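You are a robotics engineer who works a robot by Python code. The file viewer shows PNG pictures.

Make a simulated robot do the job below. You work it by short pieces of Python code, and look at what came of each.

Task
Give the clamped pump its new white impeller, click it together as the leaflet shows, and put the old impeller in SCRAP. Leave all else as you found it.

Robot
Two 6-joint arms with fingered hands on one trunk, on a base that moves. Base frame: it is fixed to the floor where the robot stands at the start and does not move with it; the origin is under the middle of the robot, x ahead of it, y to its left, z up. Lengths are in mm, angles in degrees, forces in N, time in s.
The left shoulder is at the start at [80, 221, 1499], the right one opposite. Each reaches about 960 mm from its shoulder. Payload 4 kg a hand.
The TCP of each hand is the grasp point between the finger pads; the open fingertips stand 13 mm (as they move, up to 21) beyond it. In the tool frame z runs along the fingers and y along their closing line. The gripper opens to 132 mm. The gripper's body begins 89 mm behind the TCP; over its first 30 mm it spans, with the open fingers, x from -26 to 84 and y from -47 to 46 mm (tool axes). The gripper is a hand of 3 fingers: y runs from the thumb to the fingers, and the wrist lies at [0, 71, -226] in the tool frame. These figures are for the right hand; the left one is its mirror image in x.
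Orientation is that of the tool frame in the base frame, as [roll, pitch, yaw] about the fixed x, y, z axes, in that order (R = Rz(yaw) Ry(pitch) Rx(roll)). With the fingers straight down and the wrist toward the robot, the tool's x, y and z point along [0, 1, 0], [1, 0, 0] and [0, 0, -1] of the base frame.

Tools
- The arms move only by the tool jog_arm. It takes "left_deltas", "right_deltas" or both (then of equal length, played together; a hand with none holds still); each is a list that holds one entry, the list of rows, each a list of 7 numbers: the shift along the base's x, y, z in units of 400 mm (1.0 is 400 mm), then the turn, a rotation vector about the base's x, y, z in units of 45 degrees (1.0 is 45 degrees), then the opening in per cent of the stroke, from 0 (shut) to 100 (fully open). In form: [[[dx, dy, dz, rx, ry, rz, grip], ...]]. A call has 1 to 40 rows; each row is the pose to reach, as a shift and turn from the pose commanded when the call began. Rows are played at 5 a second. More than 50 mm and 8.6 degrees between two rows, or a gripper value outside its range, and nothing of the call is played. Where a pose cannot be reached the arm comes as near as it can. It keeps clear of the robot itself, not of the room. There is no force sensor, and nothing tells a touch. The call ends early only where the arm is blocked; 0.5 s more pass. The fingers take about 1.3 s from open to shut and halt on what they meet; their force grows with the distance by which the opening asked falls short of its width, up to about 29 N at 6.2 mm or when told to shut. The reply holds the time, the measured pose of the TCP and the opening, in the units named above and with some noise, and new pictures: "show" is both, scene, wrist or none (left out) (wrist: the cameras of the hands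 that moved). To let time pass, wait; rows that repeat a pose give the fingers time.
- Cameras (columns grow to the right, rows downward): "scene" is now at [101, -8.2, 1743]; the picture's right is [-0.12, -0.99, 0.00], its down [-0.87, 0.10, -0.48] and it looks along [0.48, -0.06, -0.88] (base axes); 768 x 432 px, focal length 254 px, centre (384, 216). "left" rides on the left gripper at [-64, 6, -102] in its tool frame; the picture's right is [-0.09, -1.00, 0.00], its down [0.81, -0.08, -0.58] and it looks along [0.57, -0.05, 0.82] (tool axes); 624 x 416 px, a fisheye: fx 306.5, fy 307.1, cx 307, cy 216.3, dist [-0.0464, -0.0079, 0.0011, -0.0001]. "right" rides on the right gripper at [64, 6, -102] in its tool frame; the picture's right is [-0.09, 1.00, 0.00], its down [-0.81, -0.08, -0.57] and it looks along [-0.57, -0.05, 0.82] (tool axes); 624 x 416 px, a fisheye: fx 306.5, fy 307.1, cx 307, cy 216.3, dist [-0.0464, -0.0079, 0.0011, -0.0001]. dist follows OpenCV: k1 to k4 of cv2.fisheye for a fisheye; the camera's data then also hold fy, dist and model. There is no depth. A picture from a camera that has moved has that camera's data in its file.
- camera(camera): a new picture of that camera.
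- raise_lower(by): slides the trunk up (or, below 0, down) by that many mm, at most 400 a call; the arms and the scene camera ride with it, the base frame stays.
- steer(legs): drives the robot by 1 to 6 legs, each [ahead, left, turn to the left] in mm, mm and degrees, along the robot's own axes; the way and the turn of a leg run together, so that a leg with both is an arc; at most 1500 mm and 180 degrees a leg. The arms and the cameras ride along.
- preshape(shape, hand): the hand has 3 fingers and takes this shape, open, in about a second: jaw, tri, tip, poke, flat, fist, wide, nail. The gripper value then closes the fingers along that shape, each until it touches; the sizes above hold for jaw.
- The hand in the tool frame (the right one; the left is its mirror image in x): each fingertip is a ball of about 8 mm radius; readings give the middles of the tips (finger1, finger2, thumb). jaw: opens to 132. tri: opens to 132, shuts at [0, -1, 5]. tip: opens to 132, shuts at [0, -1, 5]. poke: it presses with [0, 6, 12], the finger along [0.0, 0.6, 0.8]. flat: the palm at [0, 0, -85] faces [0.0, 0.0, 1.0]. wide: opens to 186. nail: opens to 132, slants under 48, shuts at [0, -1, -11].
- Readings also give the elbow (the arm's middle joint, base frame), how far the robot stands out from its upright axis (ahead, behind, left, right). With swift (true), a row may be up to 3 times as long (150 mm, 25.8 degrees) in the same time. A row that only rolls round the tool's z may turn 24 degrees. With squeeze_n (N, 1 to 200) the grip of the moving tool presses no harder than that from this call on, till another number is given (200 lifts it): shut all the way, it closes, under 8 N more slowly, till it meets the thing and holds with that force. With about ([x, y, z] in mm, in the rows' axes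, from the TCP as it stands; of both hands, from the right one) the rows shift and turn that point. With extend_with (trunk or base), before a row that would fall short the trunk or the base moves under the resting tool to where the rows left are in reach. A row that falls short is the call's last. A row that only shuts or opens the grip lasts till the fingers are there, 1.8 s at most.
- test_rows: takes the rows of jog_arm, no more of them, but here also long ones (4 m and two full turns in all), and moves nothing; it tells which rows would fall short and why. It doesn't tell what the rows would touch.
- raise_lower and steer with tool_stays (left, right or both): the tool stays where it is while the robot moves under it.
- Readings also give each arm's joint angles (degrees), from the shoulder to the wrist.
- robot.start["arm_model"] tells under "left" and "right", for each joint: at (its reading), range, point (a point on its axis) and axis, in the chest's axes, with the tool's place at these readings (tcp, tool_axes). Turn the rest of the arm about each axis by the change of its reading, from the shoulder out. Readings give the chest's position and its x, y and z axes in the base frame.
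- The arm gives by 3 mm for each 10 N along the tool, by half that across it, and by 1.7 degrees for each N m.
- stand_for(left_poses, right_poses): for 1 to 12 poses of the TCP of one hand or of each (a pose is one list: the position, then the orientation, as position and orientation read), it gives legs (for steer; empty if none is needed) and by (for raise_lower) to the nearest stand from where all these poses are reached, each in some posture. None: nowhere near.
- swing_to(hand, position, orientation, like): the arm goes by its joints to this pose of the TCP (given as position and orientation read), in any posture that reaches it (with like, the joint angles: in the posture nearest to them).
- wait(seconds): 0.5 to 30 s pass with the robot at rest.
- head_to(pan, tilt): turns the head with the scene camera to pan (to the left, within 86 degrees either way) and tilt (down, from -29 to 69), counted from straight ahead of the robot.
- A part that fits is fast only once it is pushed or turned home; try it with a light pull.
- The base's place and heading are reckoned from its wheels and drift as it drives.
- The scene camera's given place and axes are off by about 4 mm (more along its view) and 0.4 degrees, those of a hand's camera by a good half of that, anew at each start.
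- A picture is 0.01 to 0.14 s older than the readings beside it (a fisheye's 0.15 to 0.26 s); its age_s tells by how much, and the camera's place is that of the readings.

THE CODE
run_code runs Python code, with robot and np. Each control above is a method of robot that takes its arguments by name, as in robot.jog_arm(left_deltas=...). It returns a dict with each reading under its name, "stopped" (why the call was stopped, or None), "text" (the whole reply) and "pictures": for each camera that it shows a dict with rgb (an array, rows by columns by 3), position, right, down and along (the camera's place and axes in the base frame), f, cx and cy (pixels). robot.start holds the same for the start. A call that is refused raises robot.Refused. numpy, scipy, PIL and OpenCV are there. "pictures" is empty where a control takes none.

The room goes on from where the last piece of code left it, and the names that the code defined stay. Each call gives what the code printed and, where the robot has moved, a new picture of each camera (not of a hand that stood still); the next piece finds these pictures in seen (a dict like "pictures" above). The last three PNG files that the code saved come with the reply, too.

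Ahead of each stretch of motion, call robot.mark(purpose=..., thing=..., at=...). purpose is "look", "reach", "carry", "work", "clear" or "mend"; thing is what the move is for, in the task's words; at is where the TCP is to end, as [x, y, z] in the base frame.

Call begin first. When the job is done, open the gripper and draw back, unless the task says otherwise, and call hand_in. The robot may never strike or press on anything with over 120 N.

Request:
begin()

```text
The code runs in /workdir/runs/start0.
clock: 0.0
left_position: [630.3, 250.9, 906.9]
left_orientation: [-179.9, 0.0, 90.0]
left_finger_gap: 132.0
left_shape: jaw
left_fingertips: [[-11.8, 74.9, 4.3], [11.8, 73.4, 5.3], [0.0, -75.2, 4.8]]
left_joint angles: [2.8, 47.9, 0.0, 24.1, -2.0, -111.9, -2.9]
left_elbow: [382.3, 233.7, 1273.3]
right_position: [453.1, -355.6, 802.9]
right_orientation: [-179.9, 0.0, 90.0]
right_finger_gap: 131.9
right_shape: jaw
right_fingertips: [[11.4, 74.2, 4.8], [-11.8, 73.4, 5.6], [-0.1, -74.9, 4.2]]
right_joint angles: [17.1, 15.7, 0.0, 60.3, -12.0, -114.2, -18.3]
right_elbow: [209.5, -259.3, 1148.8]
trunk travel left (down, up): [-752.0, 88.0]
robot x, y, heading: [-0.7, -0.7, 0.1]
stands out: [756.0, 290.0, 296.0, 406.0]
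chest position: [4.5, 0.5, 1498.8]
chest axes: [[1.0, 0.0, -0.0031], [0.0, 1.0, 0.0002], [0.0031, -0.0002, 1.0]]
head pan, tilt: [-6.7, 61.2]
at 0 s; pictures: scene, right, left
```

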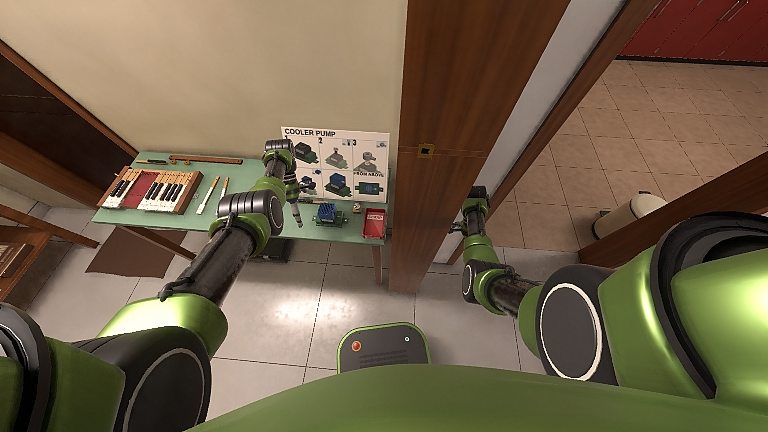

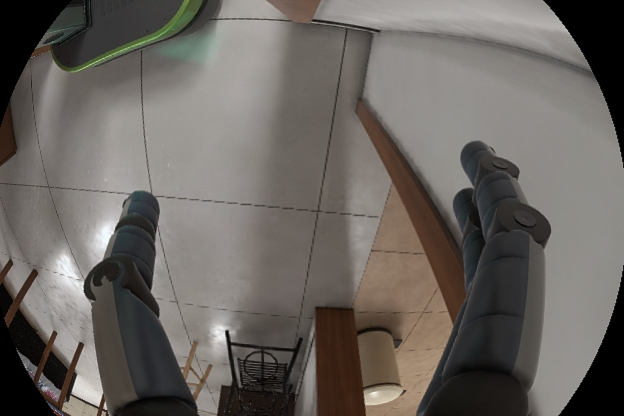

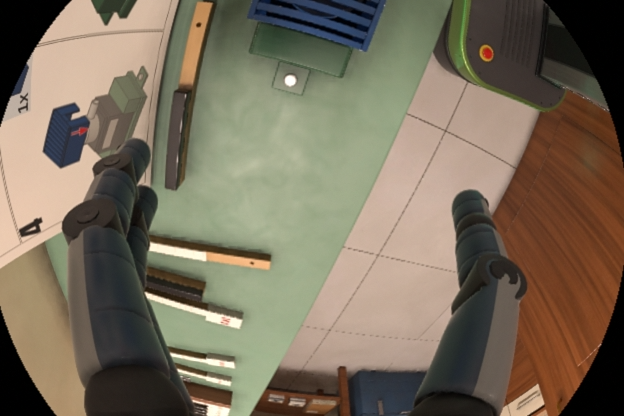

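```python
import cv2, os
from PIL import Image
print(robot.start.keys())
print(robot.start['text'] if 'text' in robot.start else '')
print(robot.start['arm_model'])
p=robot.start['pictures']
for k,v in p.items(): print(k,{a:b for a,b in v.items() if a!='rgb'})
def crop(pic,x0,y0,x1,y1,s,name):
    im=Image.fromarray(pic['rgb'][y0:y1,x0:x1]).resize((int((x1-x0)*s),int((y1-y0)*s)),Image.LANCZOS); im.save(name)
crop(p['scene'],260,115,410,255,7,'a.png')
print(os.listdir('.'))
```

```text
dict_keys(['stopped', 'text', 'clock', 'left_position', 'left_orientation', 'left_finger_gap', 'left_shape', 'left_fingertips', 'left_joint angles', 'left_elbow', 'right_position', 'right_orientation', 'right_finger_gap', 'right_shape', 'right_fingertips', 'right_joint angles', 'right_elbow', 'trunk travel left (down, up)', 'robot x, y, heading', 'stands out', 'chest position', 'chest axes', 'head pan, tilt', 'pictures', 'arm_model'])
clock: 0.0
left_position: [630.3, 250.9, 906.9]
left_orientation: [-179.9, 0.0, 90.0]
left_finger_gap: 132.0
left_shape: jaw
left_fingertips: [[-11.8, 74.9, 4.3], [11.8, 73.4, 5.3], [0.0, -75.2, 4.8]]
left_joint angles: [2.8, 47.9, 0.0, 24.1, -2.0, -111.9, -2.9]
left_elbow: [382.3, 233.7, 1273.3]
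right_position: [453.1, -355.6, 802.9]
right_orientation: [-179.9, 0.0, 90.0]
right_finger_gap: 131.9
right_shape: jaw
right_fingertips: [[11.4, 74.2, 4.8], [-11.8, 73.4, 5.6], [-0.1, -74.9, 4.2]]
right_joint angles: [17.1, 15.7, 0.0, 60.3, -12.0, -114.2, -18.3]
right_elbow: [209.5, -259.3, 1148.8]
trunk travel left (down, up): [-752.0, 88.0]
robot x, y, heading: [-0.7, -0.7, 0.1]
stands out: [756.0, 290.0, 296.0, 406.0]
chest position: [4.5, 0.5, 1498.8]
chest axes: [[1.0, 0.0, -0.0031], [0.0, 1.0, 0.0002], [0.0031, -0.0002, 1.0]]
head pan, tilt: [-6.7, 61.2]
{'left': {'at': [2.83, 47.91, 0.0, 24.14, -1.95, -111.9, -2.89], 'range': [[-107.0, 107.0], [-66.0, 124.0], [0.0, 0.0], [2.0, 147.0], [-164.0, 164.0], [-115.0, 115.0], [-172.0, 172.0]], 'point': [[75.0, 221.2, 103.9], [75.3, 221.2, 0.3], [158.9, 225.3, -74.8], [379.3, 236.1, -221.9], [471.9, 240.7, -291.5], [693.1, 251.6, -362.4], [648.3, 251.5, -416.3]], 'axis': [[-0.0031, 0.0002, 1.0], [0.0493, -0.9988, 0.0004], [0.0, 0.0, 0.0], [0.0493, -0.9988, 0.0004], [-0.9511, -0.0469, 0.3052], [0.0389, -0.9987, -0.032], [0.6391, 0.0002, 0.7692]], 'slides': [False, False, False, False, False, False, False], 'tcp': [623.4, 251.5, -588.4], 'tool_axes': [[-0.0001, 1.0, -0.0002], [1.0, 0.0001, 0.0049], [0.0049, -0.0002, -1.0]]}, 'right': {'at': [17.13, 15.7, 0.0, 60.35, -11.97, -114.17, -18.29], 'range': [[-107.0, 107.0], [-66.0, 124.0], [0.0, 0.0], [2.0, 147.0], [-164.0, 164.0], [-115.0, 115.0], [-172.0, 172.0]], 'point': [[75.0, -220.4, 104.0], [75.3, -220.5, 0.4], [104.7, -229.5, -107.8], [208.3, -261.2, -349.9], [301.2, -289.8, -412.8], [517.1, -356.3, -468.2], [472.4, -356.3, -522.0]], 'axis': [[0.0031, -0.0002, -1.0], [-0.2945, -0.9557, -0.0007], [0.0, 0.0, 0.0], [-0.2945, -0.9557, -0.0007], [0.9282, -0.2859, -0.2381], [-0.241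, -0.9496, 0.2007], [-0.6387, -0.0006, -0.7695]], 'slides': [False, False, False, False, False, False, False], 'tcp': [447.6, -356.4, -694.1], 'tool_axes': [[-0.0005, 1.0, -0.0003], [1.0, 0.0005, 0.0054], [0.0054, -0.0003, -1.0]]}}
scene {'position': array([ 101. ,   -8.2, 1743. ]), 'right': array([-1.172e-01, -9.931e-01,  1.000e-04]), 'down': array([-0.8714,  0.1027, -0.4796]), 'along': array([ 0.4763, -0.0563, -0.8775]), 'f': 253.5, 'cx': 384.0, 'cy': 216.0, 'age_s': 0.045}
right {'position': array([ 458.4, -292.7,  902.9]), 'right': array([ 9.958e-01, -9.120e-02, -1.000e-04]), 'down': array([-0.0746, -0.8148,  0.575 ]), 'along': array([-0.0525, -0.5726, -0.8181]), 'f': 306.5, 'cx': 307.0, 'cy': 216.3, 'fy': 307.1, 'dist': array([-0.0464, -0.0079,  0.0011, -0.0001]), 'model': 'fisheye', 'age_s': 0.219}
left {'position': array([ 635.9,  187.9, 1009.1]), 'right': array([-0.9956, -0.0942,  0.0012]), 'down': array([-0.0764,  0.8145,  0.5752]), 'along': array([-0.0553,  0.5726, -0.818 ]), 'f': 306.5, 'cx': 307.0, 'cy': 216.3, 'fy': 307.1, 'dist': array([-0.0464, -0.0079,  0.0011, -0.0001]), 'model': 'fisheye', 'age_s': 0.223}
['now.json', '.link', '.new', 'a.png', '.mark', '.shown', 'printed.txt', 'pics']
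at 0 s; pictures: a.png
```

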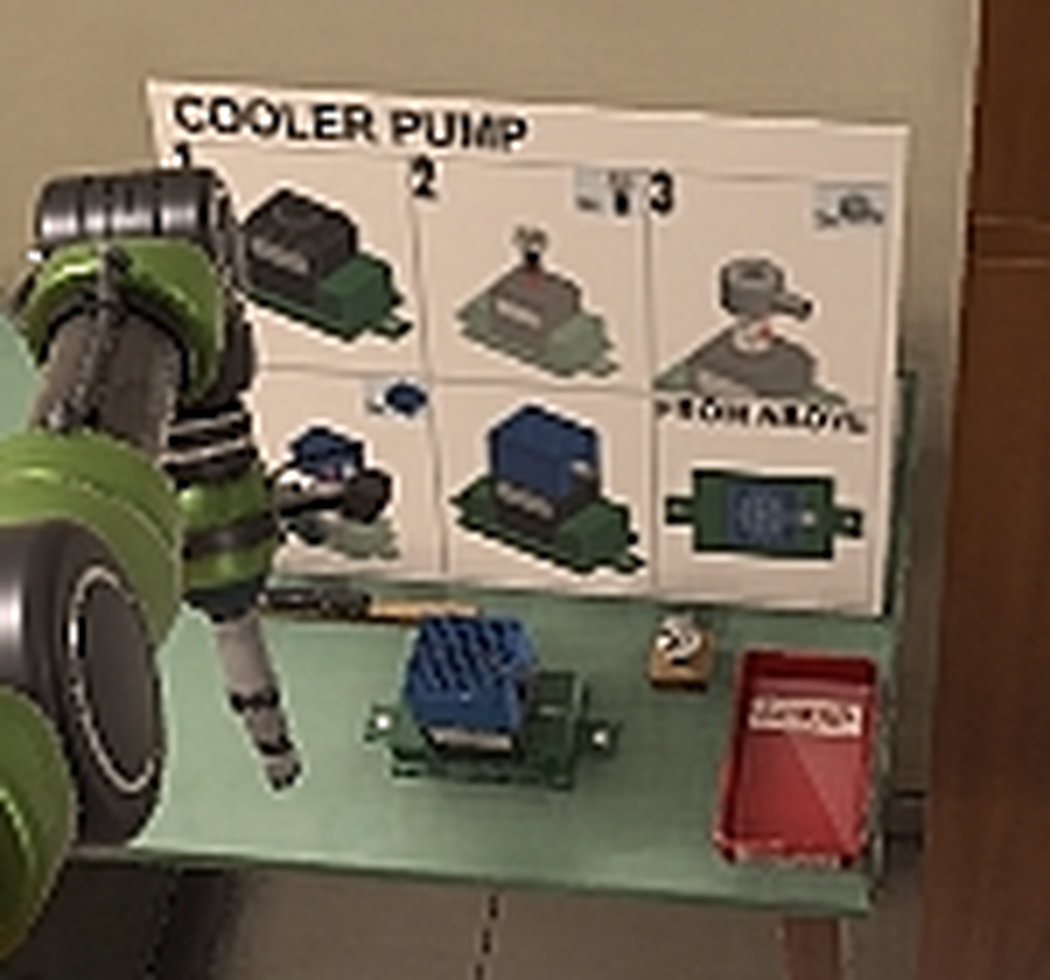

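```python
from scipy.spatial.transform import Rotation as Rot
def ray(pic,u,v):
    if pic.get('model')=='fisheye':
        K=np.array([[pic['f'],0,pic['cx']],[0,pic['fy'],pic['cy']],[0,0,1.]])
        xd=(u-pic['cx'])/pic['f']; yd=(v-pic['cy'])/pic['fy']; td=np.hypot(xd,yd); k=pic['dist']; t=td
        for _ in range(20):
            f=t*(1+k[0]*t**2+k[1]*t**4+k[2]*t**6+k[3]*t**8)-td
            t-=f/(1+3*k[0]*t**2+5*k[1]*t**4+7*k[2]*t**6+9*k[3]*t**8)
        s=np.sin(t)/max(td,1e-9); d=np.array([xd*s,yd*s,np.cos(t)])
    else:
        d=np.array([(u-pic['cx'])/pic['f'],(v-pic['cy'])/pic['f'],1.])
    w=d[0]*np.array(pic['right'])+d[1]*np.array(pic['down'])+d[2]*np.array(pic['along'])
    return np.array(pic['position'],float),w/np.linalg.norm(w)
def proj(pic,P):
    P=np.atleast_2d(np.array(P,float))-pic['position']
    x=P@pic['right'];y=P@pic['down'];z=P@pic['along']
    if pic.get('model')=='fisheye':
        r=np.hypot(x,y);t=np.arctan2(r,z);k=pic['dist']
        td=t*(1+k[0]*t**2+k[1]*t**4+k[2]*t**6+k[3]*t**8)
        return np.c_[pic['cx']+pic['f']*td*x/np.maximum(r,1e-9),pic['cy']+pic['fy']*td*y/np.maximum(r,1e-9)]
    return np.c_[pic['cx']+pic['f']*x/z,pic['cy']+pic['f']*y/z]
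def onz(pic,u,v,z):
    o,d=ray(pic,u,v); return o+d*(z-o[2])/d[2]
def tri(*obs):
    A=np.zeros((3,3));b=np.zeros(3);R=[]
    for pic,u,v in obs:
        o,d=ray(pic,u,v);M=np.eye(3)-np.outer(d,d);A+=M;b+=M@o;R.append((o,M))
    P=np.linalg.solve(A,b)
    return P.round(1),[round(float(np.linalg.norm(M@(P-o))),1) for o,M in R]
def snap(cam,n=4):
    L=[robot.camera(camera=cam)['pictures'][cam] for _ in range(n)]
    q=dict(L[-1]); q['rgb']=np.mean([l['rgb'] for l in L],0).round().astype(np.uint8)
    for k in ('position','right','down','along'): q[k]=np.mean([l[k] for l in L],0)
    return q
def cropg(pic,x0,y0,x1,y1,s,name,step=10,pts=None,gain=1.0):
    a=np.clip(255*(pic['rgb'][y0:y1,x0:x1]/255.)**(1/gain),0,255).astype(np.uint8)
    im=cv2.resize(a,None,fx=s,fy=s,interpolation=cv2.INTER_CUBIC)
    im=np.ascontiguousarray(im)
    if step:
      for x in range((x0//step+1)*step,x1,step):
        X=int((x-x0+.5)*s); cv2.line(im,(X,0),(X,8),(255,255,0),1); cv2.putText(im,str(x),(X-12,20),cv2.FONT_HERSHEY_SIMPLEX,.35,(255,255,0),1)
      for y in range((y0//step+1)*step,y1,step):
        Y=int((y-y0+.5)*s); cv2.line(im,(0,Y),(8,Y),(255,255,0),1); cv2.putText(im,str(y),(10,Y+4),cv2.FONT_HERSHEY_SIMPLEX,.35,(255,255,0),1)
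    if pts is not None:
        for u,v in pts: cv2.circle(im,(int((u-x0+.5)*s),int((v-y0+.5)*s)),2,(255,0,255),-1)
    Image.fromarray(im).save(name)
S0=snap('scene',6);L0=snap('left',4)
cropg(S0,295,190,395,250,10,'a.png')
cropg(L0,150,0,420,200,4,'b.png',20)
cropg(L0,0,0,200,280,4,'c.png',20)
```

```text
at 0 s; pictures: a.png, b.png, c.png
```

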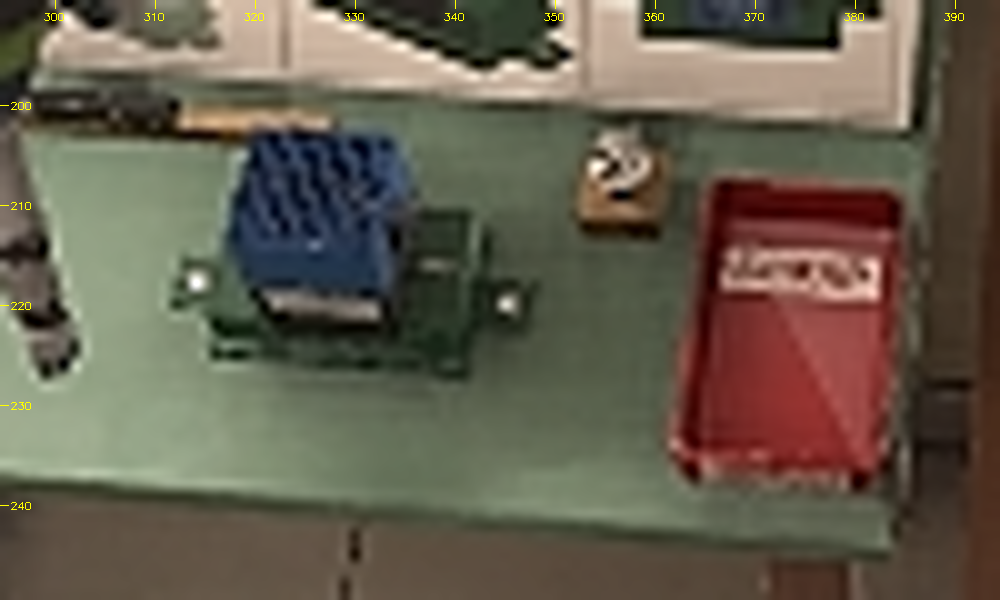

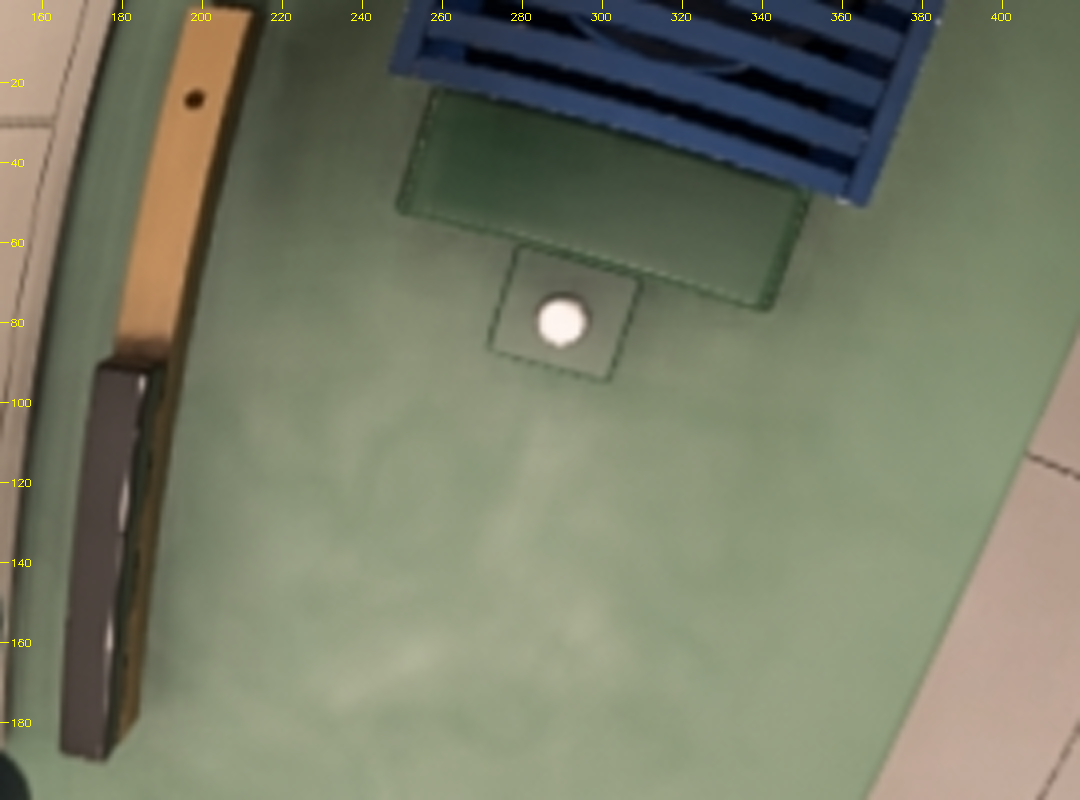

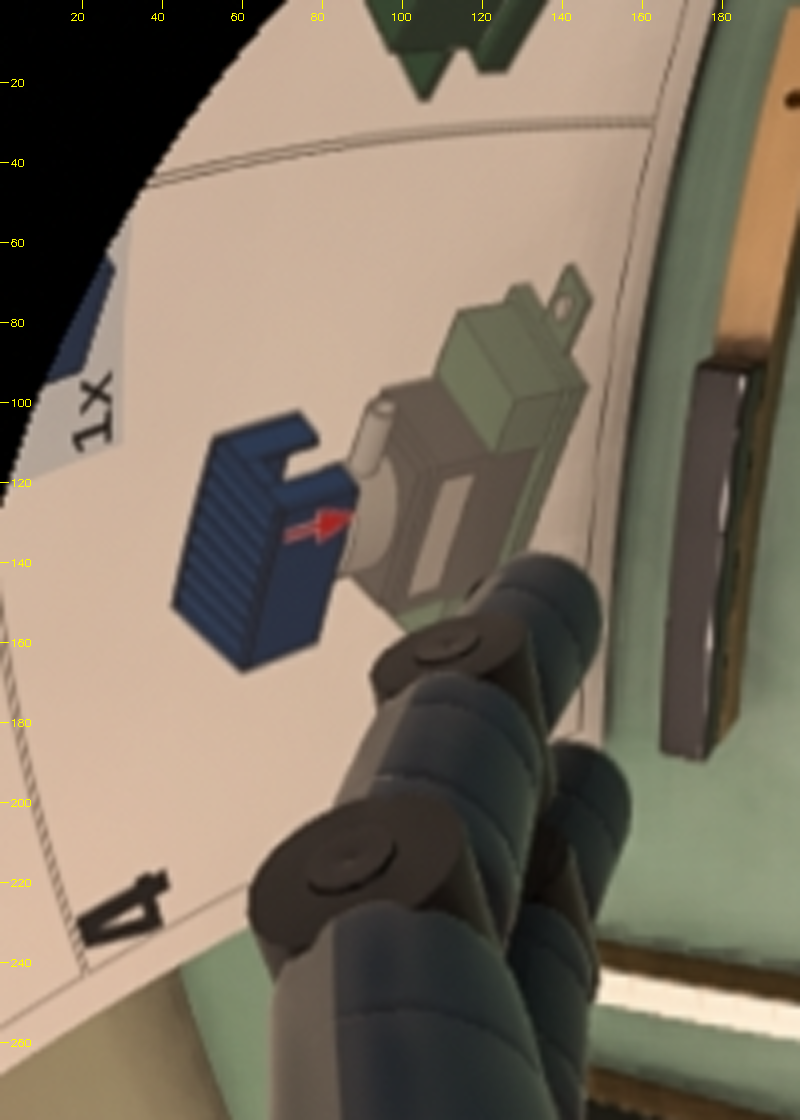

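```python
print('bolt',tri((S0,314.2,217.6),(L0,289.8,80)))
print('key end',tri((S0,327.5,201.8),(L0,205,2)))
print('blue near left top',tri((S0,317.3,212.8),(L0,366,50.5)))
print('blue far left top',tri((S0,319.8,202.8),(L0,247,17.5)))
print('base near left',tri((S0,315.6,224),(L0,342,76.5)))
for z in (780,790,800):
    print(z)
    for n,(u,v) in dict(tab_near_r=(383,243),tab_near=(300,237),boltR=(345.3,219.7),block=(356.5,212),bin_nl=(363,237),bin_fr=(383,212),leaf_r=(385.5,202.5),leaf_l=(298,196.5)).items(): print('  ',n,onz(S0,u,v,z).round())
cropg(S0,275,120,395,205,9,'a.png')
cropg(S0,250,0,600,330,3,'b.png',20)
```

```text
bolt (array([644.1, 225.8, 792.5]), [1.1, 1.1])
key end (array([702.9, 166.6, 812.9]), [1.0, 1.0])
blue near left top (array([611.6, 192.7, 884.1]), [0.1, 0.1])
blue far left top (array([660.4, 183.4, 878.9]), [1.0, 1.0])
base near left (array([608.9, 218.1, 799.4]), [0.8, 0.8])
780
   tab_near_r [499. -51. 780.]
   tab_near [566. 287. 780.]
   boltR [625.  97. 780.]
   block [658.  47. 780.]
   bin_nl [535.  28. 780.]
   bin_fr [644. -68. 780.]
   leaf_r [691. -85. 780.]
   leaf_l [769. 304. 780.]
790
   tab_near_r [495. -51. 790.]
   tab_near [561. 284. 790.]
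   boltR [620.  96. 790.]
   block [652.  46. 790.]
   bin_nl [531.  28. 790.]
   bin_fr [638. -67. 790.]
   leaf_r [685. -84. 790.]
   leaf_l [762. 301. 790.]
800
   tab_near_r [491. -50. 800.]
   tab_near [556. 281. 800.]
   boltR [614.  95. 800.]
   block [646.  46. 800.]
   bin_nl [526.  27. 800.]
   bin_fr [633. -67. 800.]
   leaf_r [679. -83. 800.]
   leaf_l [755. 298. 800.]
at 0 s; pictures: a.png, b.png
```

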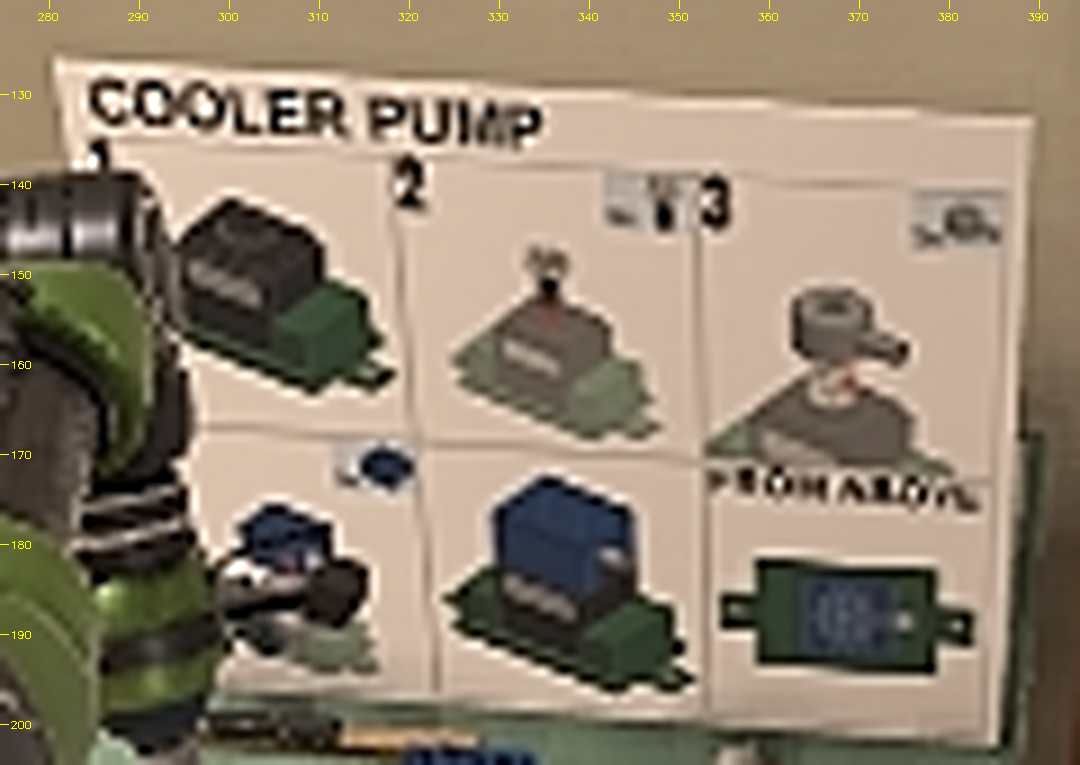

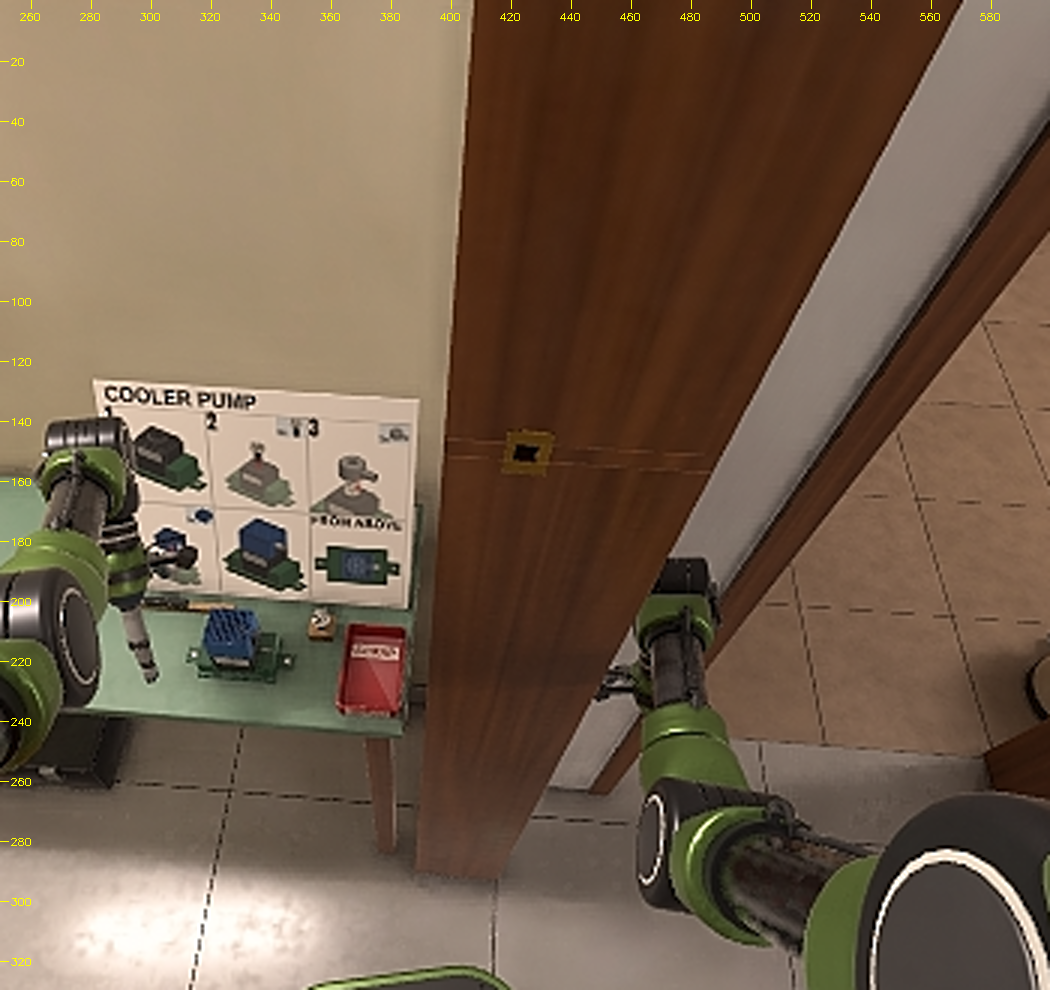

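```python
print('post floor',onz(S0,388,290,0).round(),onz(S0,415,293,0).round())
# post front face x ~ ; left edge rays
for u,v in ((388,290),(397,150),(406,0)):
    o,d=ray(S0,u,v); print((u,v),[ (o+d*(x-o[0])/d[0]).round() for x in (500,550,600)])
# leaflet plane
print('leaf grid bottom',tri((S0,323.2,196),(L0,162,30)))
print('leaf pts',tri((S0,321.7,176),(L0,37,45)))
print('pump tab in panel 4',tri((S0,316.3,193.5),(L0,142,66)))
print('panel5 left corner',tri((S0,324,186),(L0,105.5,24)))
AM=robot.start['arm_model']['left']
def fk(q,chest=np.array(robot.start['chest position']),cax=np.array(robot.start['chest axes'])):
    T=np.eye(4); pts=[]
    for i in range(7):
        a=np.array(AM['axis'][i]);p=np.array(AM['point'][i])
        pts.append(T[:3,:3]@p+T[:3,3])
        if np.linalg.norm(a)<.5: continue
        R=Rot.from_rotvec(a/np.linalg.norm(a)*np.radians(q[i]-AM['at'][i])).as_matrix()
        M=np.eye(4);M[:3,:3]=R;M[:3,3]=p-R@p;T=T@M
    tcp=T[:3,:3]@np.array(AM['tcp'])+T[:3,3]; R=T[:3,:3]@np.array(AM['tool_axes']).T
    C=cax.T
    return chest+C@tcp,C@R,[chest+C@p for p in pts]
print(fk(AM['at']))
from scipy.optimize import least_squares
def RR(rpy): return Rot.from_euler('xyz',rpy,degrees=True).as_matrix()
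def ik(P,R,q0=None,dz=0):
    q0=np.array(AM['at'] if q0 is None else q0,float); idx=[0,1,3,4,5,6]
    def f(x):
        q=np.zeros(7);q[idx]=x;p,r,_=fk(q)
        return np.r_[p+[0,0,dz]-P,200*Rot.from_matrix(r@R.T).as_rotvec()]
    s=least_squares(f,q0[idx]);q=np.zeros(7);q[idx]=s.x;return q.round(1),round(s.cost,2)
for yaw in (90,79,45,-11,-60):
    for P in ([630,160,940],[630,160,850],[650,46,830],[650,46,900],[580,0,860],[630,300,810]):
        print(yaw,P,ik(np.array(P),RR([180,0,yaw])))
```

```text
post floor [478. -80.   0.] [ 437. -258.    0.]
(388, 290) [array([ 500.,  -84., -102.]), array([ 550.,  -94., -333.]), array([ 600., -103., -564.])]
(397, 150) [array([ 500.,  -85., 1312.]), array([ 550.,  -94., 1258.]), array([ 600., -104., 1204.])]
(406, 0) [array([ 500.,  -84., 1588.]), array([ 550.,  -94., 1569.]), array([ 600., -103., 1549.])]
leaf grid bottom (array([730.6, 183.7, 818.9]), [1.3, 1.3])
leaf pts (array([787.8, 174.6, 884.9]), [1.0, 1.0])
pump tab in panel 4 (array([727.5, 205.5, 849.1]), [0.3, 0.3])
panel5 left corner (array([761. , 173.4, 846.7]), [2.5, 2.5])
(array([626.07596, 252.11768, 908.51776]), array([[-1.00620000e-04,  1.00001519e+00,  1.80000000e-03],
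       [ 1.00000004e+00,  9.90200000e-05,  0.00000000e+00],
       [ 3.10000000e-07,  1.80002000e-03, -1.00001523e+00]]), [array([  79.82209,  221.67922, 1602.51174]), array([  79.80093,  221.69994, 1498.91081]), array([ 163.16812,  225.81496, 1423.55247]), array([ 383.11211,  236.64438, 1275.77139]), array([ 475.49635,  241.2583 , 1205.88525]), array([ 696.47656,  252.17248, 1134.30171]), array([ 651.50947,  252.08326, 1080.54057])])
90 [630, 160, 940] (array([  -5.7,   45.5,    0. ,   34.4,    4.2, -119.7,    6.4]), np.float64(0.0))
90 [630, 160, 850] (array([ -5.7,  49.6,   0. ,  12.1,   3.7, -96.9,   5. ]), np.float64(243.38))
90 [650, 46, 830] (array([-15.5,  49.2,   0. ,  12.1,   9.8, -89.3,  12.8]), np.float64(1390.08))
90 [650, 46, 900] (array([-15.4,  54.4,   0. ,  12.1,  10. , -99.5,  14. ]), np.float64(371.1))
90 [580, 0, 860] (array([-21.3,  49.9,   0. ,  12.1,  13.6, -97.3,  18.6]), np.float64(71.22))
90 [630, 300, 810] (array([  7.2,  46.7,   0. ,  12.1,  -4.6, -90.5,  -5.9]), np.float64(767.35))
79 [630, 160, 940] (array([  -6.9,   45.6,    0. ,   34.2,   -3. , -119.7,   -4.6]), np.float64(0.0))
79 [630, 160, 850] (array([ -6.9,  49.6,   0. ,  12.1,  -2.7, -96.9,  -3.6]), np.float64(245.54))
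79 [650, 46, 830] (array([-16.5,  49.3,   0. ,  12.1,   3.5, -90.1,   4.6]), np.float64(1458.96))
79 [650, 46, 900] (array([ -16.5,   54.5,    0. ,   12.1,    3.6, -100.3,    5. ]), np.float64(409.51))
79 [580, 0, 860] (array([-22.5,  50.1,   0. ,  12.1,   7.4, -98.5,  10.1]), np.float64(98.17))
79 [630, 300, 810] (array([  6.1,  46.6,   0. ,  12.1, -10.9, -89.6, -13.9]), np.float64(710.5))
45 [630, 160, 940] (array([ -10.5,   41. ,    0. ,   42.7,  -23.9, -116.3,  -38.8]), np.float64(0.0))
45 [630, 160, 850] (array([-10.5,  49.1,   0. ,  12.1, -21.4, -92.4, -29.4]), np.float64(108.67))
45 [650, 46, 830] (array([-19.8,  49.1,   0. ,  12.1, -15.8, -87.8, -20.7]), np.float64(1264.66))
45 [650, 46, 900] (array([-19.9,  54.3,   0. ,  12.1, -16. , -97.9, -22.7]), np.float64(303.78))
45 [580, 0, 860] (array([-26.2,  50. ,   0. ,  12.1, -12. , -97.7, -16.5]), np.float64(78.92))
45 [630, 300, 810] (array([  2.9,  45.8,   0. ,  12.1, -28.5, -82.4, -37.7]), np.float64(340.97))
-11 [630, 160, 940] (array([-13.7,  27.9,   0. ,  65.2, -40.1, -94.1, -89.9]), np.float64(0.0))
-11 [630, 160, 850] (array([-13.7,  61.2,   0. , -18.2, -49.7, -57.4, -54. ]), np.float64(0.0))
-11 [650, 46, 830] (array([-23.4,  47.4,   0. ,  12.1, -41. , -70.2, -59.2]), np.float64(252.57))
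-11 [650, 46, 900] (array([-23.8,  60.5,   0. ,  -4.3, -41.2, -72.1, -58.4]), np.float64(0.0))
-11 [580, 0, 860] (array([-30.9,  35.4,   0. ,  38.7, -37.2, -90.1, -64.8]), np.float64(0.0))
-11 [630, 300, 810] (array([  1. ,  53.4,   0. ,  -8.9, -54.9, -50.3, -63.2]), np.float64(0.0))
-60 [630, 160, 940] (array([ -11.2,   18.4,    0. ,   79.7,  -27.1,  -68.2, -135.4]), np.float64(0.0))
-60 [630, 160, 850] (array([ -11.2,   20.1,    0. ,   62. ,  -31.4,  -54.3, -126.5]), np.float64(0.0))
-60 [650, 46, 830] (array([ -22.5,   34.6,    0. ,   34.7,  -41.4,  -50.5, -105.7]), np.float64(0.0))
-60 [650, 46, 900] (array([ -22.5,   28.5,    0. ,   57.5,  -34.7,  -63.6, -117.9]), np.float64(0.0))
-60 [580, 0, 860] (array([ -30.3,   21.6,    0. ,   61.5,  -37.7,  -65.9, -109.1]), np.float64(0.0))
-60 [630, 300, 810] (array([   5. ,   21.2,    0. ,   53.4,  -24.9,  -40.1, -140.8]), np.float64(0.0))
at 0 s; pictures: none, as the robot has not moved
```

```python
from scipy.spatial.transform import Slerp
from scipy.interpolate import PchipInterpolator
CMD={'p':np.array([630.3,250.9,906.9]),'R':RR([180,0,90]),'g':100.}
def RY(yaw): return RR([180,0,yaw])
def G(mm): return float(np.clip(mm/132*100,0,100))
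def plan(wps,step=30.,turn=7.,n=None,hold=0,ease=True):
    # wps: list of (pos, R or None, grip or None); smooth path through them
    P=[CMD['p']];V=[np.zeros(3)];Gs=[CMD['g']];Rl=CMD['R']
    for p,R,g in wps:
        if R is not None: Rl=R
        P.append(np.array(p,float));V.append(Rot.from_matrix(Rl@CMD['R'].T).as_rotvec(degrees=True));Gs.append(Gs[-1] if g is None else g)
    P=np.array(P);V=np.array(V);Gs=np.array(Gs)
    d=np.maximum(np.maximum(np.linalg.norm(np.diff(P,axis=0),axis=1)/step,np.linalg.norm(np.diff(V,axis=0),axis=1)/turn),0.3)
    s=np.r_[0,np.cumsum(d)];Y=np.c_[P-P[0],V,Gs]
    f=PchipInterpolator(s,Y,axis=0)
    N=n or int(np.ceil(s[-1]*(1.25 if ease else 1)))
    while True:
        t=np.arange(1,N+1)/N
        if ease and N>2: t=0.6*t+0.4*(3*t**2-2*t**3)
        y=f(t*s[-1]); yy=np.vstack([Y[0],y])
        if np.linalg.norm(np.diff(yy[:,:3],axis=0),axis=1).max()<48 and np.linalg.norm(np.diff(yy[:,3:6],axis=0),axis=1).max()<8.4: break
        N+=1
    rows=np.c_[y[:,:3]/400,y[:,3:6]/45,np.clip(y[:,6],0,100)].tolist()
    return rows+[rows[-1]]*hold
LAST=None
def play(rows,show='wrist',**kw):
    global LAST
    r=robot.jog_arm(left_deltas=[rows],show=show,**kw) if show else robot.jog_arm(left_deltas=[rows],**kw)
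    l=np.array(rows[-1]);CMD['p']=CMD['p']+l[:3]*400;CMD['R']=Rot.from_rotvec(l[3:6]*45,degrees=True).as_matrix()@CMD['R'];CMD['g']=l[6]
    LAST=r;rep(r);return r
def rep(r):
    print('t',r['clock'],'stopped',r['stopped'],'| cmd',CMD['p'].round(1),'pos',r['left_position'],'ori',r['left_orientation'],'gap',r['left_finger_gap'],'\n  tips',r['left_fingertips'],'q',r['left_joint angles'],'chest',r['chest position'])
    ex=[l for l in r['text'].split('\n') if l.split(':')[0] not in r]
    if ex: print('  ',ex)
def go(wps,show=None,step=30.,turn=7.,n=None,hold=0,ease=True,**kw): return play(plan(wps,step,turn,n,hold,ease),show,**kw)
def test(wps,**kw):
    rows=plan(wps,**kw);r=robot.test_rows(left_deltas=[rows]);print(len(rows),r['text'])
W=[([628,235,925],RY(50),None),([622,160,965],RY(-11),G(110))]
test(W)
for dz in (0,-60,-100,-140):
    print(dz)
    for yaw,P in ((-11,[622,160,965]),(-11,[630,160,850]),(-11,[650,46,815]),(-11,[650,46,900]),(45,[580,10,880]),(-11,[630,300,800])):
        q,c=ik(np.array(P),RY(yaw),q0=[-10,30,0,60,-40,-90,-80],dz=dz);print('  ',yaw,P,q,c)
```

```text
19 every row is in reach
left fingertips at the last pose, as now bent (base frame): [[592.0, 90.0, 961.0], [616.0, 85.0, 961.0], [633.0, 234.0, 962.0]]
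0
   -11 [622, 160, 965] [-13.9  26.4   0.   71.7 -40.4 -98.1 -93. ] 0.0
   -11 [630, 160, 850] [-13.7  32.3   0.   42.5 -40.7 -80.1 -78. ] 0.0
   -11 [650, 46, 815] [-23.3  46.3   0.   12.1 -41.4 -68.2 -58.1] 423.24
   -11 [650, 46, 900] [-23.8  44.9   0.   28.5 -39.  -85.2 -69.7] 0.0
   45 [580, 10, 880] [ -25.4   51.3    0.    12.1  -12.7 -100.9  -17.7] 3.87
   -11 [630, 300, 800] [  1.   36.1   0.   26.2 -45.6 -61.7 -79.6] 0.0
-60
   -11 [622, 160, 965] [ -13.9   27.5    0.    80.   -41.7 -105.2  -99.3] 0.0
   -11 [630, 160, 850] [-13.7  28.5   0.   59.2 -39.9 -90.  -86.4] 0.0
   -11 [650, 46, 815] [-23.7  50.9   0.   12.1 -40.1 -76.4 -62.7] 8.71
   -11 [650, 46, 900] [-23.8  39.4   0.   48.9 -39.2 -96.9 -79.1] 0.0
   45 [580, 10, 880] [ -25.4   40.7    0.    43.3  -14.6 -121.5  -23. ] 0.0
   -11 [630, 300, 800] [  1.   27.5   0.   52.2 -40.7 -74.5 -92.5] 0.0
-100
   -11 [622, 160, 965] [ -13.9   29.1    0.    84.2  -42.9 -109.5 -103.4] 0.0
   -11 [630, 160, 850] [-13.7  27.8   0.   67.  -40.2 -95.4 -91. ] 0.0
   -11 [650, 46, 815] [-23.8  42.5   0.   35.6 -38.8 -88.9 -72.7] 0.0
   -11 [650, 46, 900] [ -23.8   38.7    0.    56.9  -39.9 -102.5  -83.8] 0.0
   45 [580, 10, 880] [ -25.4   39.2    0.    52.7  -16.1 -129.1  -25.5] 0.0
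   -11 [630, 300, 800] [  1.   25.6   0.   62.1 -39.6 -80.6 -97.7] 0.0
-140
   -11 [622, 160, 965] [ -13.9   31.3    0.    87.7  -44.5 -113.6 -107.6] 0.0
   -11 [630, 160, 850] [ -13.7   28.     0.    73.3  -40.8 -100.4  -95.3] 0.0
   -11 [650, 46, 815] [-23.8  39.6   0.   47.8 -39.1 -96.1 -78.5] 0.0
   -11 [650, 46, 900] [ -23.8   39.1    0.    62.9  -41.1 -107.3  -88.1] 0.0
   45 [580, 10, 880] [ -25.4   39.     0.    59.7  -17.9 -135.6  -28.2] 0.0
   -11 [630, 300, 800] [   1.    25.     0.    69.8  -39.1  -86.  -102.2] 0.0
at 0 s; pictures: scene
```

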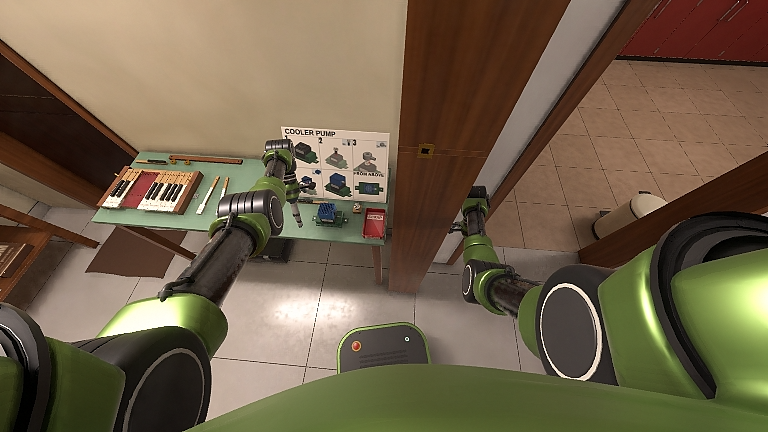

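```python
W=[([628,232,922],RY(45),None),([626,160,1005],RY(-11),G(110))]
test(W)
robot.mark(purpose='reach',thing='blue cover of the pump',at=[626,160,1005])
go(W)
L1=snap('left');S1=snap('scene')
cropg(L1,0,0,624,416,2,'a.png',0)
```

```text
19 every row is in reach
left fingertips at the last pose, as now bent (base frame): [[596.0, 90.0, 1001.0], [620.0, 85.0, 1001.0], [637.0, 234.0, 1002.0]]
t 5.2 stopped None | cmd [ 626.  160. 1005.] pos [623.0, 160.5, 1006.5] ori [-179.7, -0.1, -11.0] gap 110.1 
  tips [[-11.9, 63.2, 4.5], [11.9, 63.0, 4.3], [0.8, -64.0, 4.1]] q [-13.9, 26.6, 0.0, 78.6, -41.4, -103.2, -97.8] chest [4.0, -0.0, 1498.8]
at 5 s; pictures: scene, left, a.png
```

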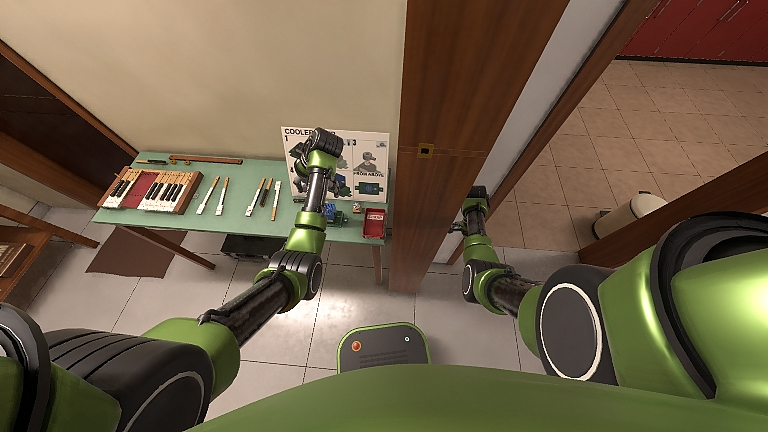

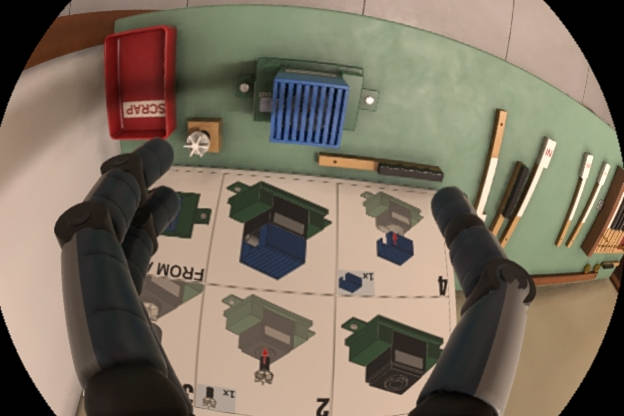

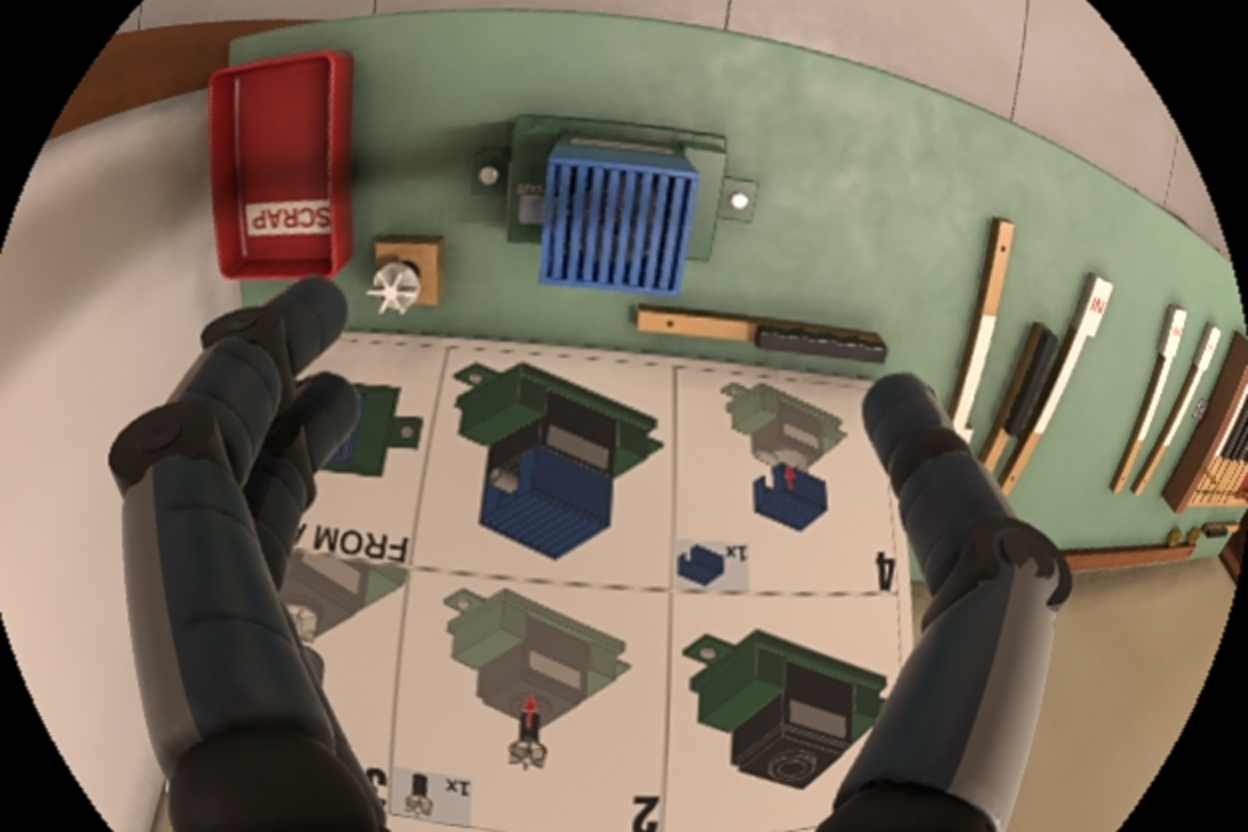

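```python
cropg(L1,175,45,395,175,6,'a.png',10,gain=1.3)
a=L1['rgb'][160:416,120:470][::-1,::-1]
Image.fromarray(cv2.resize(a,None,fx=4,fy=4,interpolation=cv2.INTER_CUBIC)).save('b.png')
def ortho(pic,c,z,half,ppm,name=None,yaw=-11.,gain=1.0,grid=10):
    # top view on plane z, up = pump's forward axis
    a=np.radians(yaw);ex=np.array([np.cos(a),np.sin(a),0]);ey=np.array([-np.sin(a),np.cos(a),0])
    n=int(2*half*ppm);i,j=np.mgrid[0:n,0:n]
    P=np.array([c[0],c[1],z])+((n/2-i)/ppm)[...,None]*ex+((n/2-j)/ppm)[...,None]*ey
    uv=proj(pic,P.reshape(-1,3)).reshape(n,n,2).astype(np.float32)
    im=cv2.remap(pic['rgb'],uv[...,0],uv[...,1],cv2.INTER_CUBIC)
    im=np.ascontiguousarray((255*(im/255.)**(1/gain)).astype(np.uint8))
    if grid:
        for k in range(-int(half//grid)*grid,int(half)+1,grid):
            X=int(n/2-k*ppm)
            cv2.line(im,(X,0),(X,10),(255,255,0),1);cv2.line(im,(0,X),(10,X),(255,255,0),1)
            cv2.putText(im,str(k),(X-8,22),cv2.FONT_HERSHEY_SIMPLEX,.35,(255,255,0),1);cv2.putText(im,str(k),(12,X+4),cv2.FONT_HERSHEY_SIMPLEX,.35,(255,255,0),1)
        cv2.drawMarker(im,(n//2,n//2),(255,0,255),cv2.MARKER_CROSS,12,1)
    if name: Image.fromarray(im).save(name)
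    return im
print(L1['position'],L1['along'])
print('boltL',tri((L1,369.7,100.2),(L0,289.8,80)),tri((L1,369.7,100.2),(S0,314.2,217.6)))
print('boltR',tri((L1,244.2,87.3),(S0,345.3,219.7)))
print('blue near left top',tri((L1,349,87),(L0,366,50.5)))
print('blue far left top',tri((L1,339,147),(L0,247,17.5)))
print('key hole',tri((L1,334.5,161.7),(L0,198,24.3)))
```

```text
[ 560.6  167.2 1108.7] [ 0.5723 -0.0559 -0.8182]
boltL (array([644.9, 229.4, 772. ]), [1.2, 1.2]) (array([636.5, 223.9, 805.6]), [0.3, 0.3])
boltR (array([612.4,  96.8, 799.8]), [2.5, 2.5])
blue near left top (array([608.6, 194.7, 870.3]), [1.4, 1.4])
blue far left top (array([662.7, 183.6, 865.3]), [1.8, 1.8])
key hole (array([716.2, 183.7, 781.1]), [1.6, 1.6])
at 5 s; pictures: a.png, b.png
```

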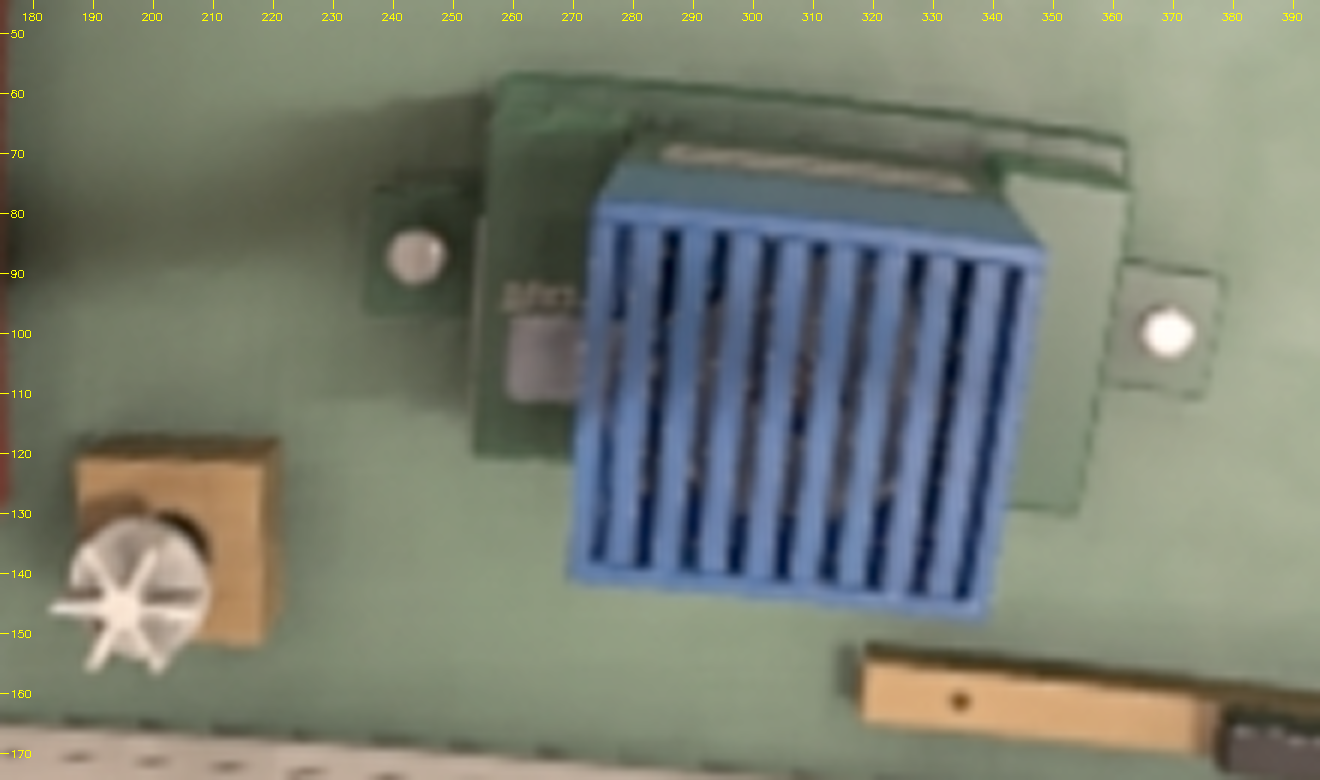

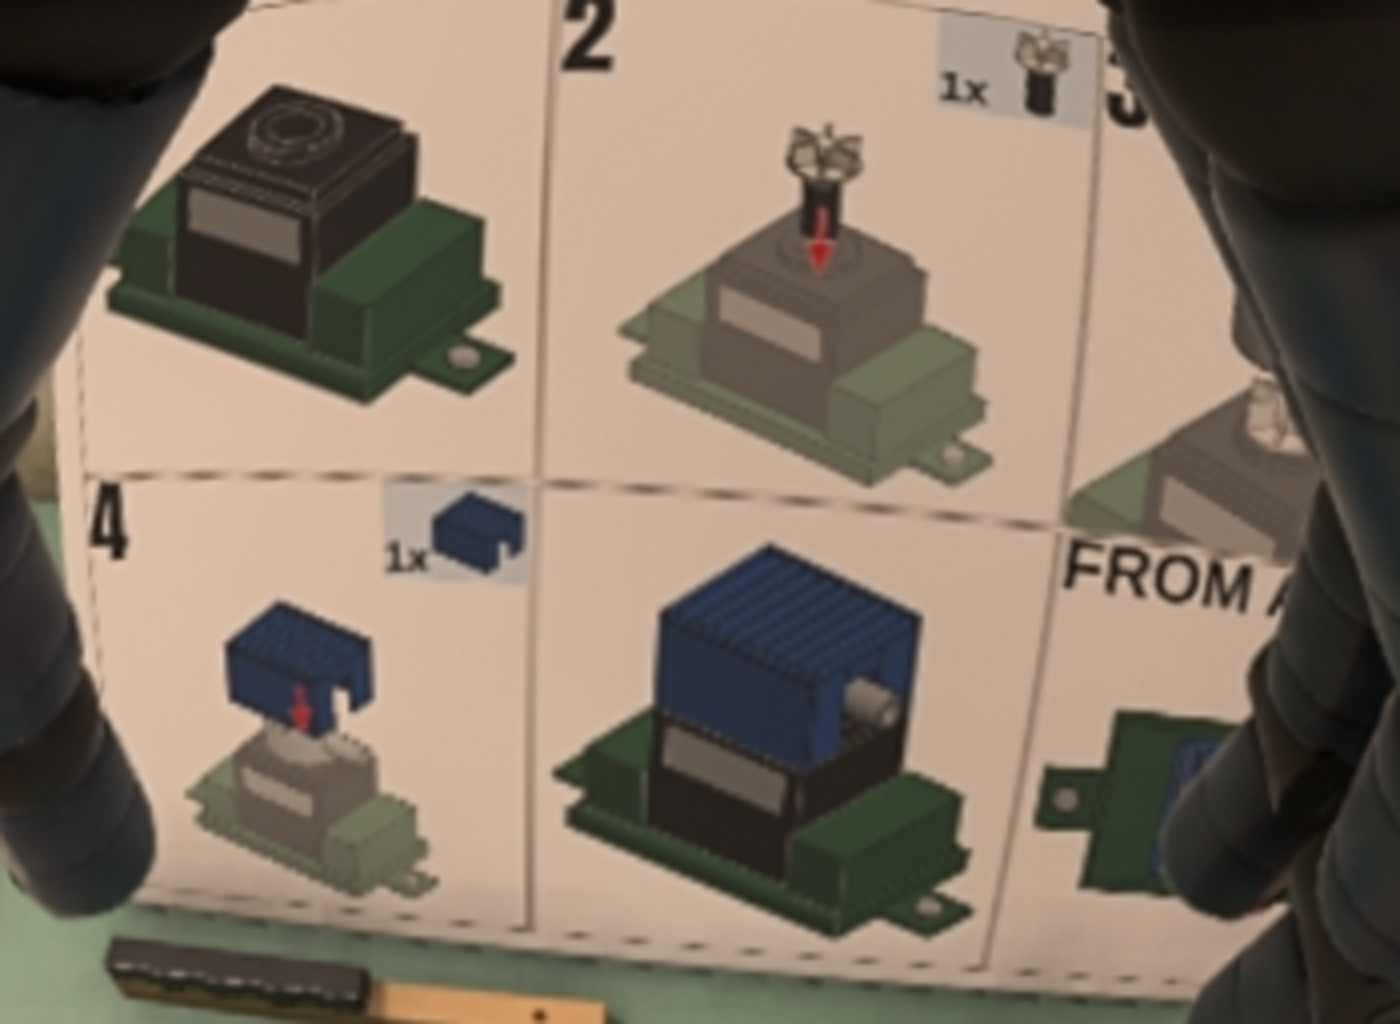

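```python
robot.mark(purpose='reach',thing='blue cover of the pump',at=[626,160,915])
r=robot.raise_lower(by=-90);CMD['p']=CMD['p']+[0,0,-90];rep(r);print(r['right_position'])
def snap2(cam='left',n=6):
    Rs=[robot.camera(camera=cam) for _ in range(n)];L=[r['pictures'][cam] for r in Rs]
    q=dict(L[-1]); q['rgb']=np.mean([l['rgb'] for l in L],0).round().astype(np.uint8)
    for k in ('position','right','down','along'): q[k]=np.mean([l[k] for l in L],0)
    if 'left_position' in Rs[0]:
        A=np.array([r['left_position'] for r in Rs]);q['tcp']=A.mean(0);q['tips']=np.mean([r['left_fingertips'] for r in Rs],0)
        q['R']=Rot.from_euler('xyz',[r['left_orientation'] for r in Rs],degrees=True).mean().as_matrix();q['gap']=np.mean([r['left_finger_gap'] for r in Rs])
        print('tcp',q['tcp'].round(1),'sd',A.std(0).round(2),'rpy',Rot.from_matrix(q['R']).as_euler('xyz',degrees=True).round(2),'gap',round(q['gap'],1))
    else: print(Rs[0].keys(),np.std([l['position'] for l in L],0))
    return q
L2=snap2();S2=snap('scene')
cropg(L2,0,0,624,416,2,'a.png',0)
```

```text
t 6.9 stopped None | cmd [626. 160. 915.] pos [623.0, 160.7, 916.9] ori [-179.7, -0.1, -11.0] gap 110.1 
  tips [[-11.9, 63.2, 4.5], [11.9, 63.0, 4.3], [0.8, -64.0, 4.1]] q [-13.9, 26.6, 0.0, 78.9, -41.5, -103.4, -97.9] chest [4.3, -0.0, 1407.9]
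[451.9, -356.2, 711.9]
dict_keys(['stopped', 'text', 'taken', 'pictures']) [0.00000000e+00 2.84217094e-14 0.00000000e+00]
at 7 s; pictures: scene, right, left, a.png
```

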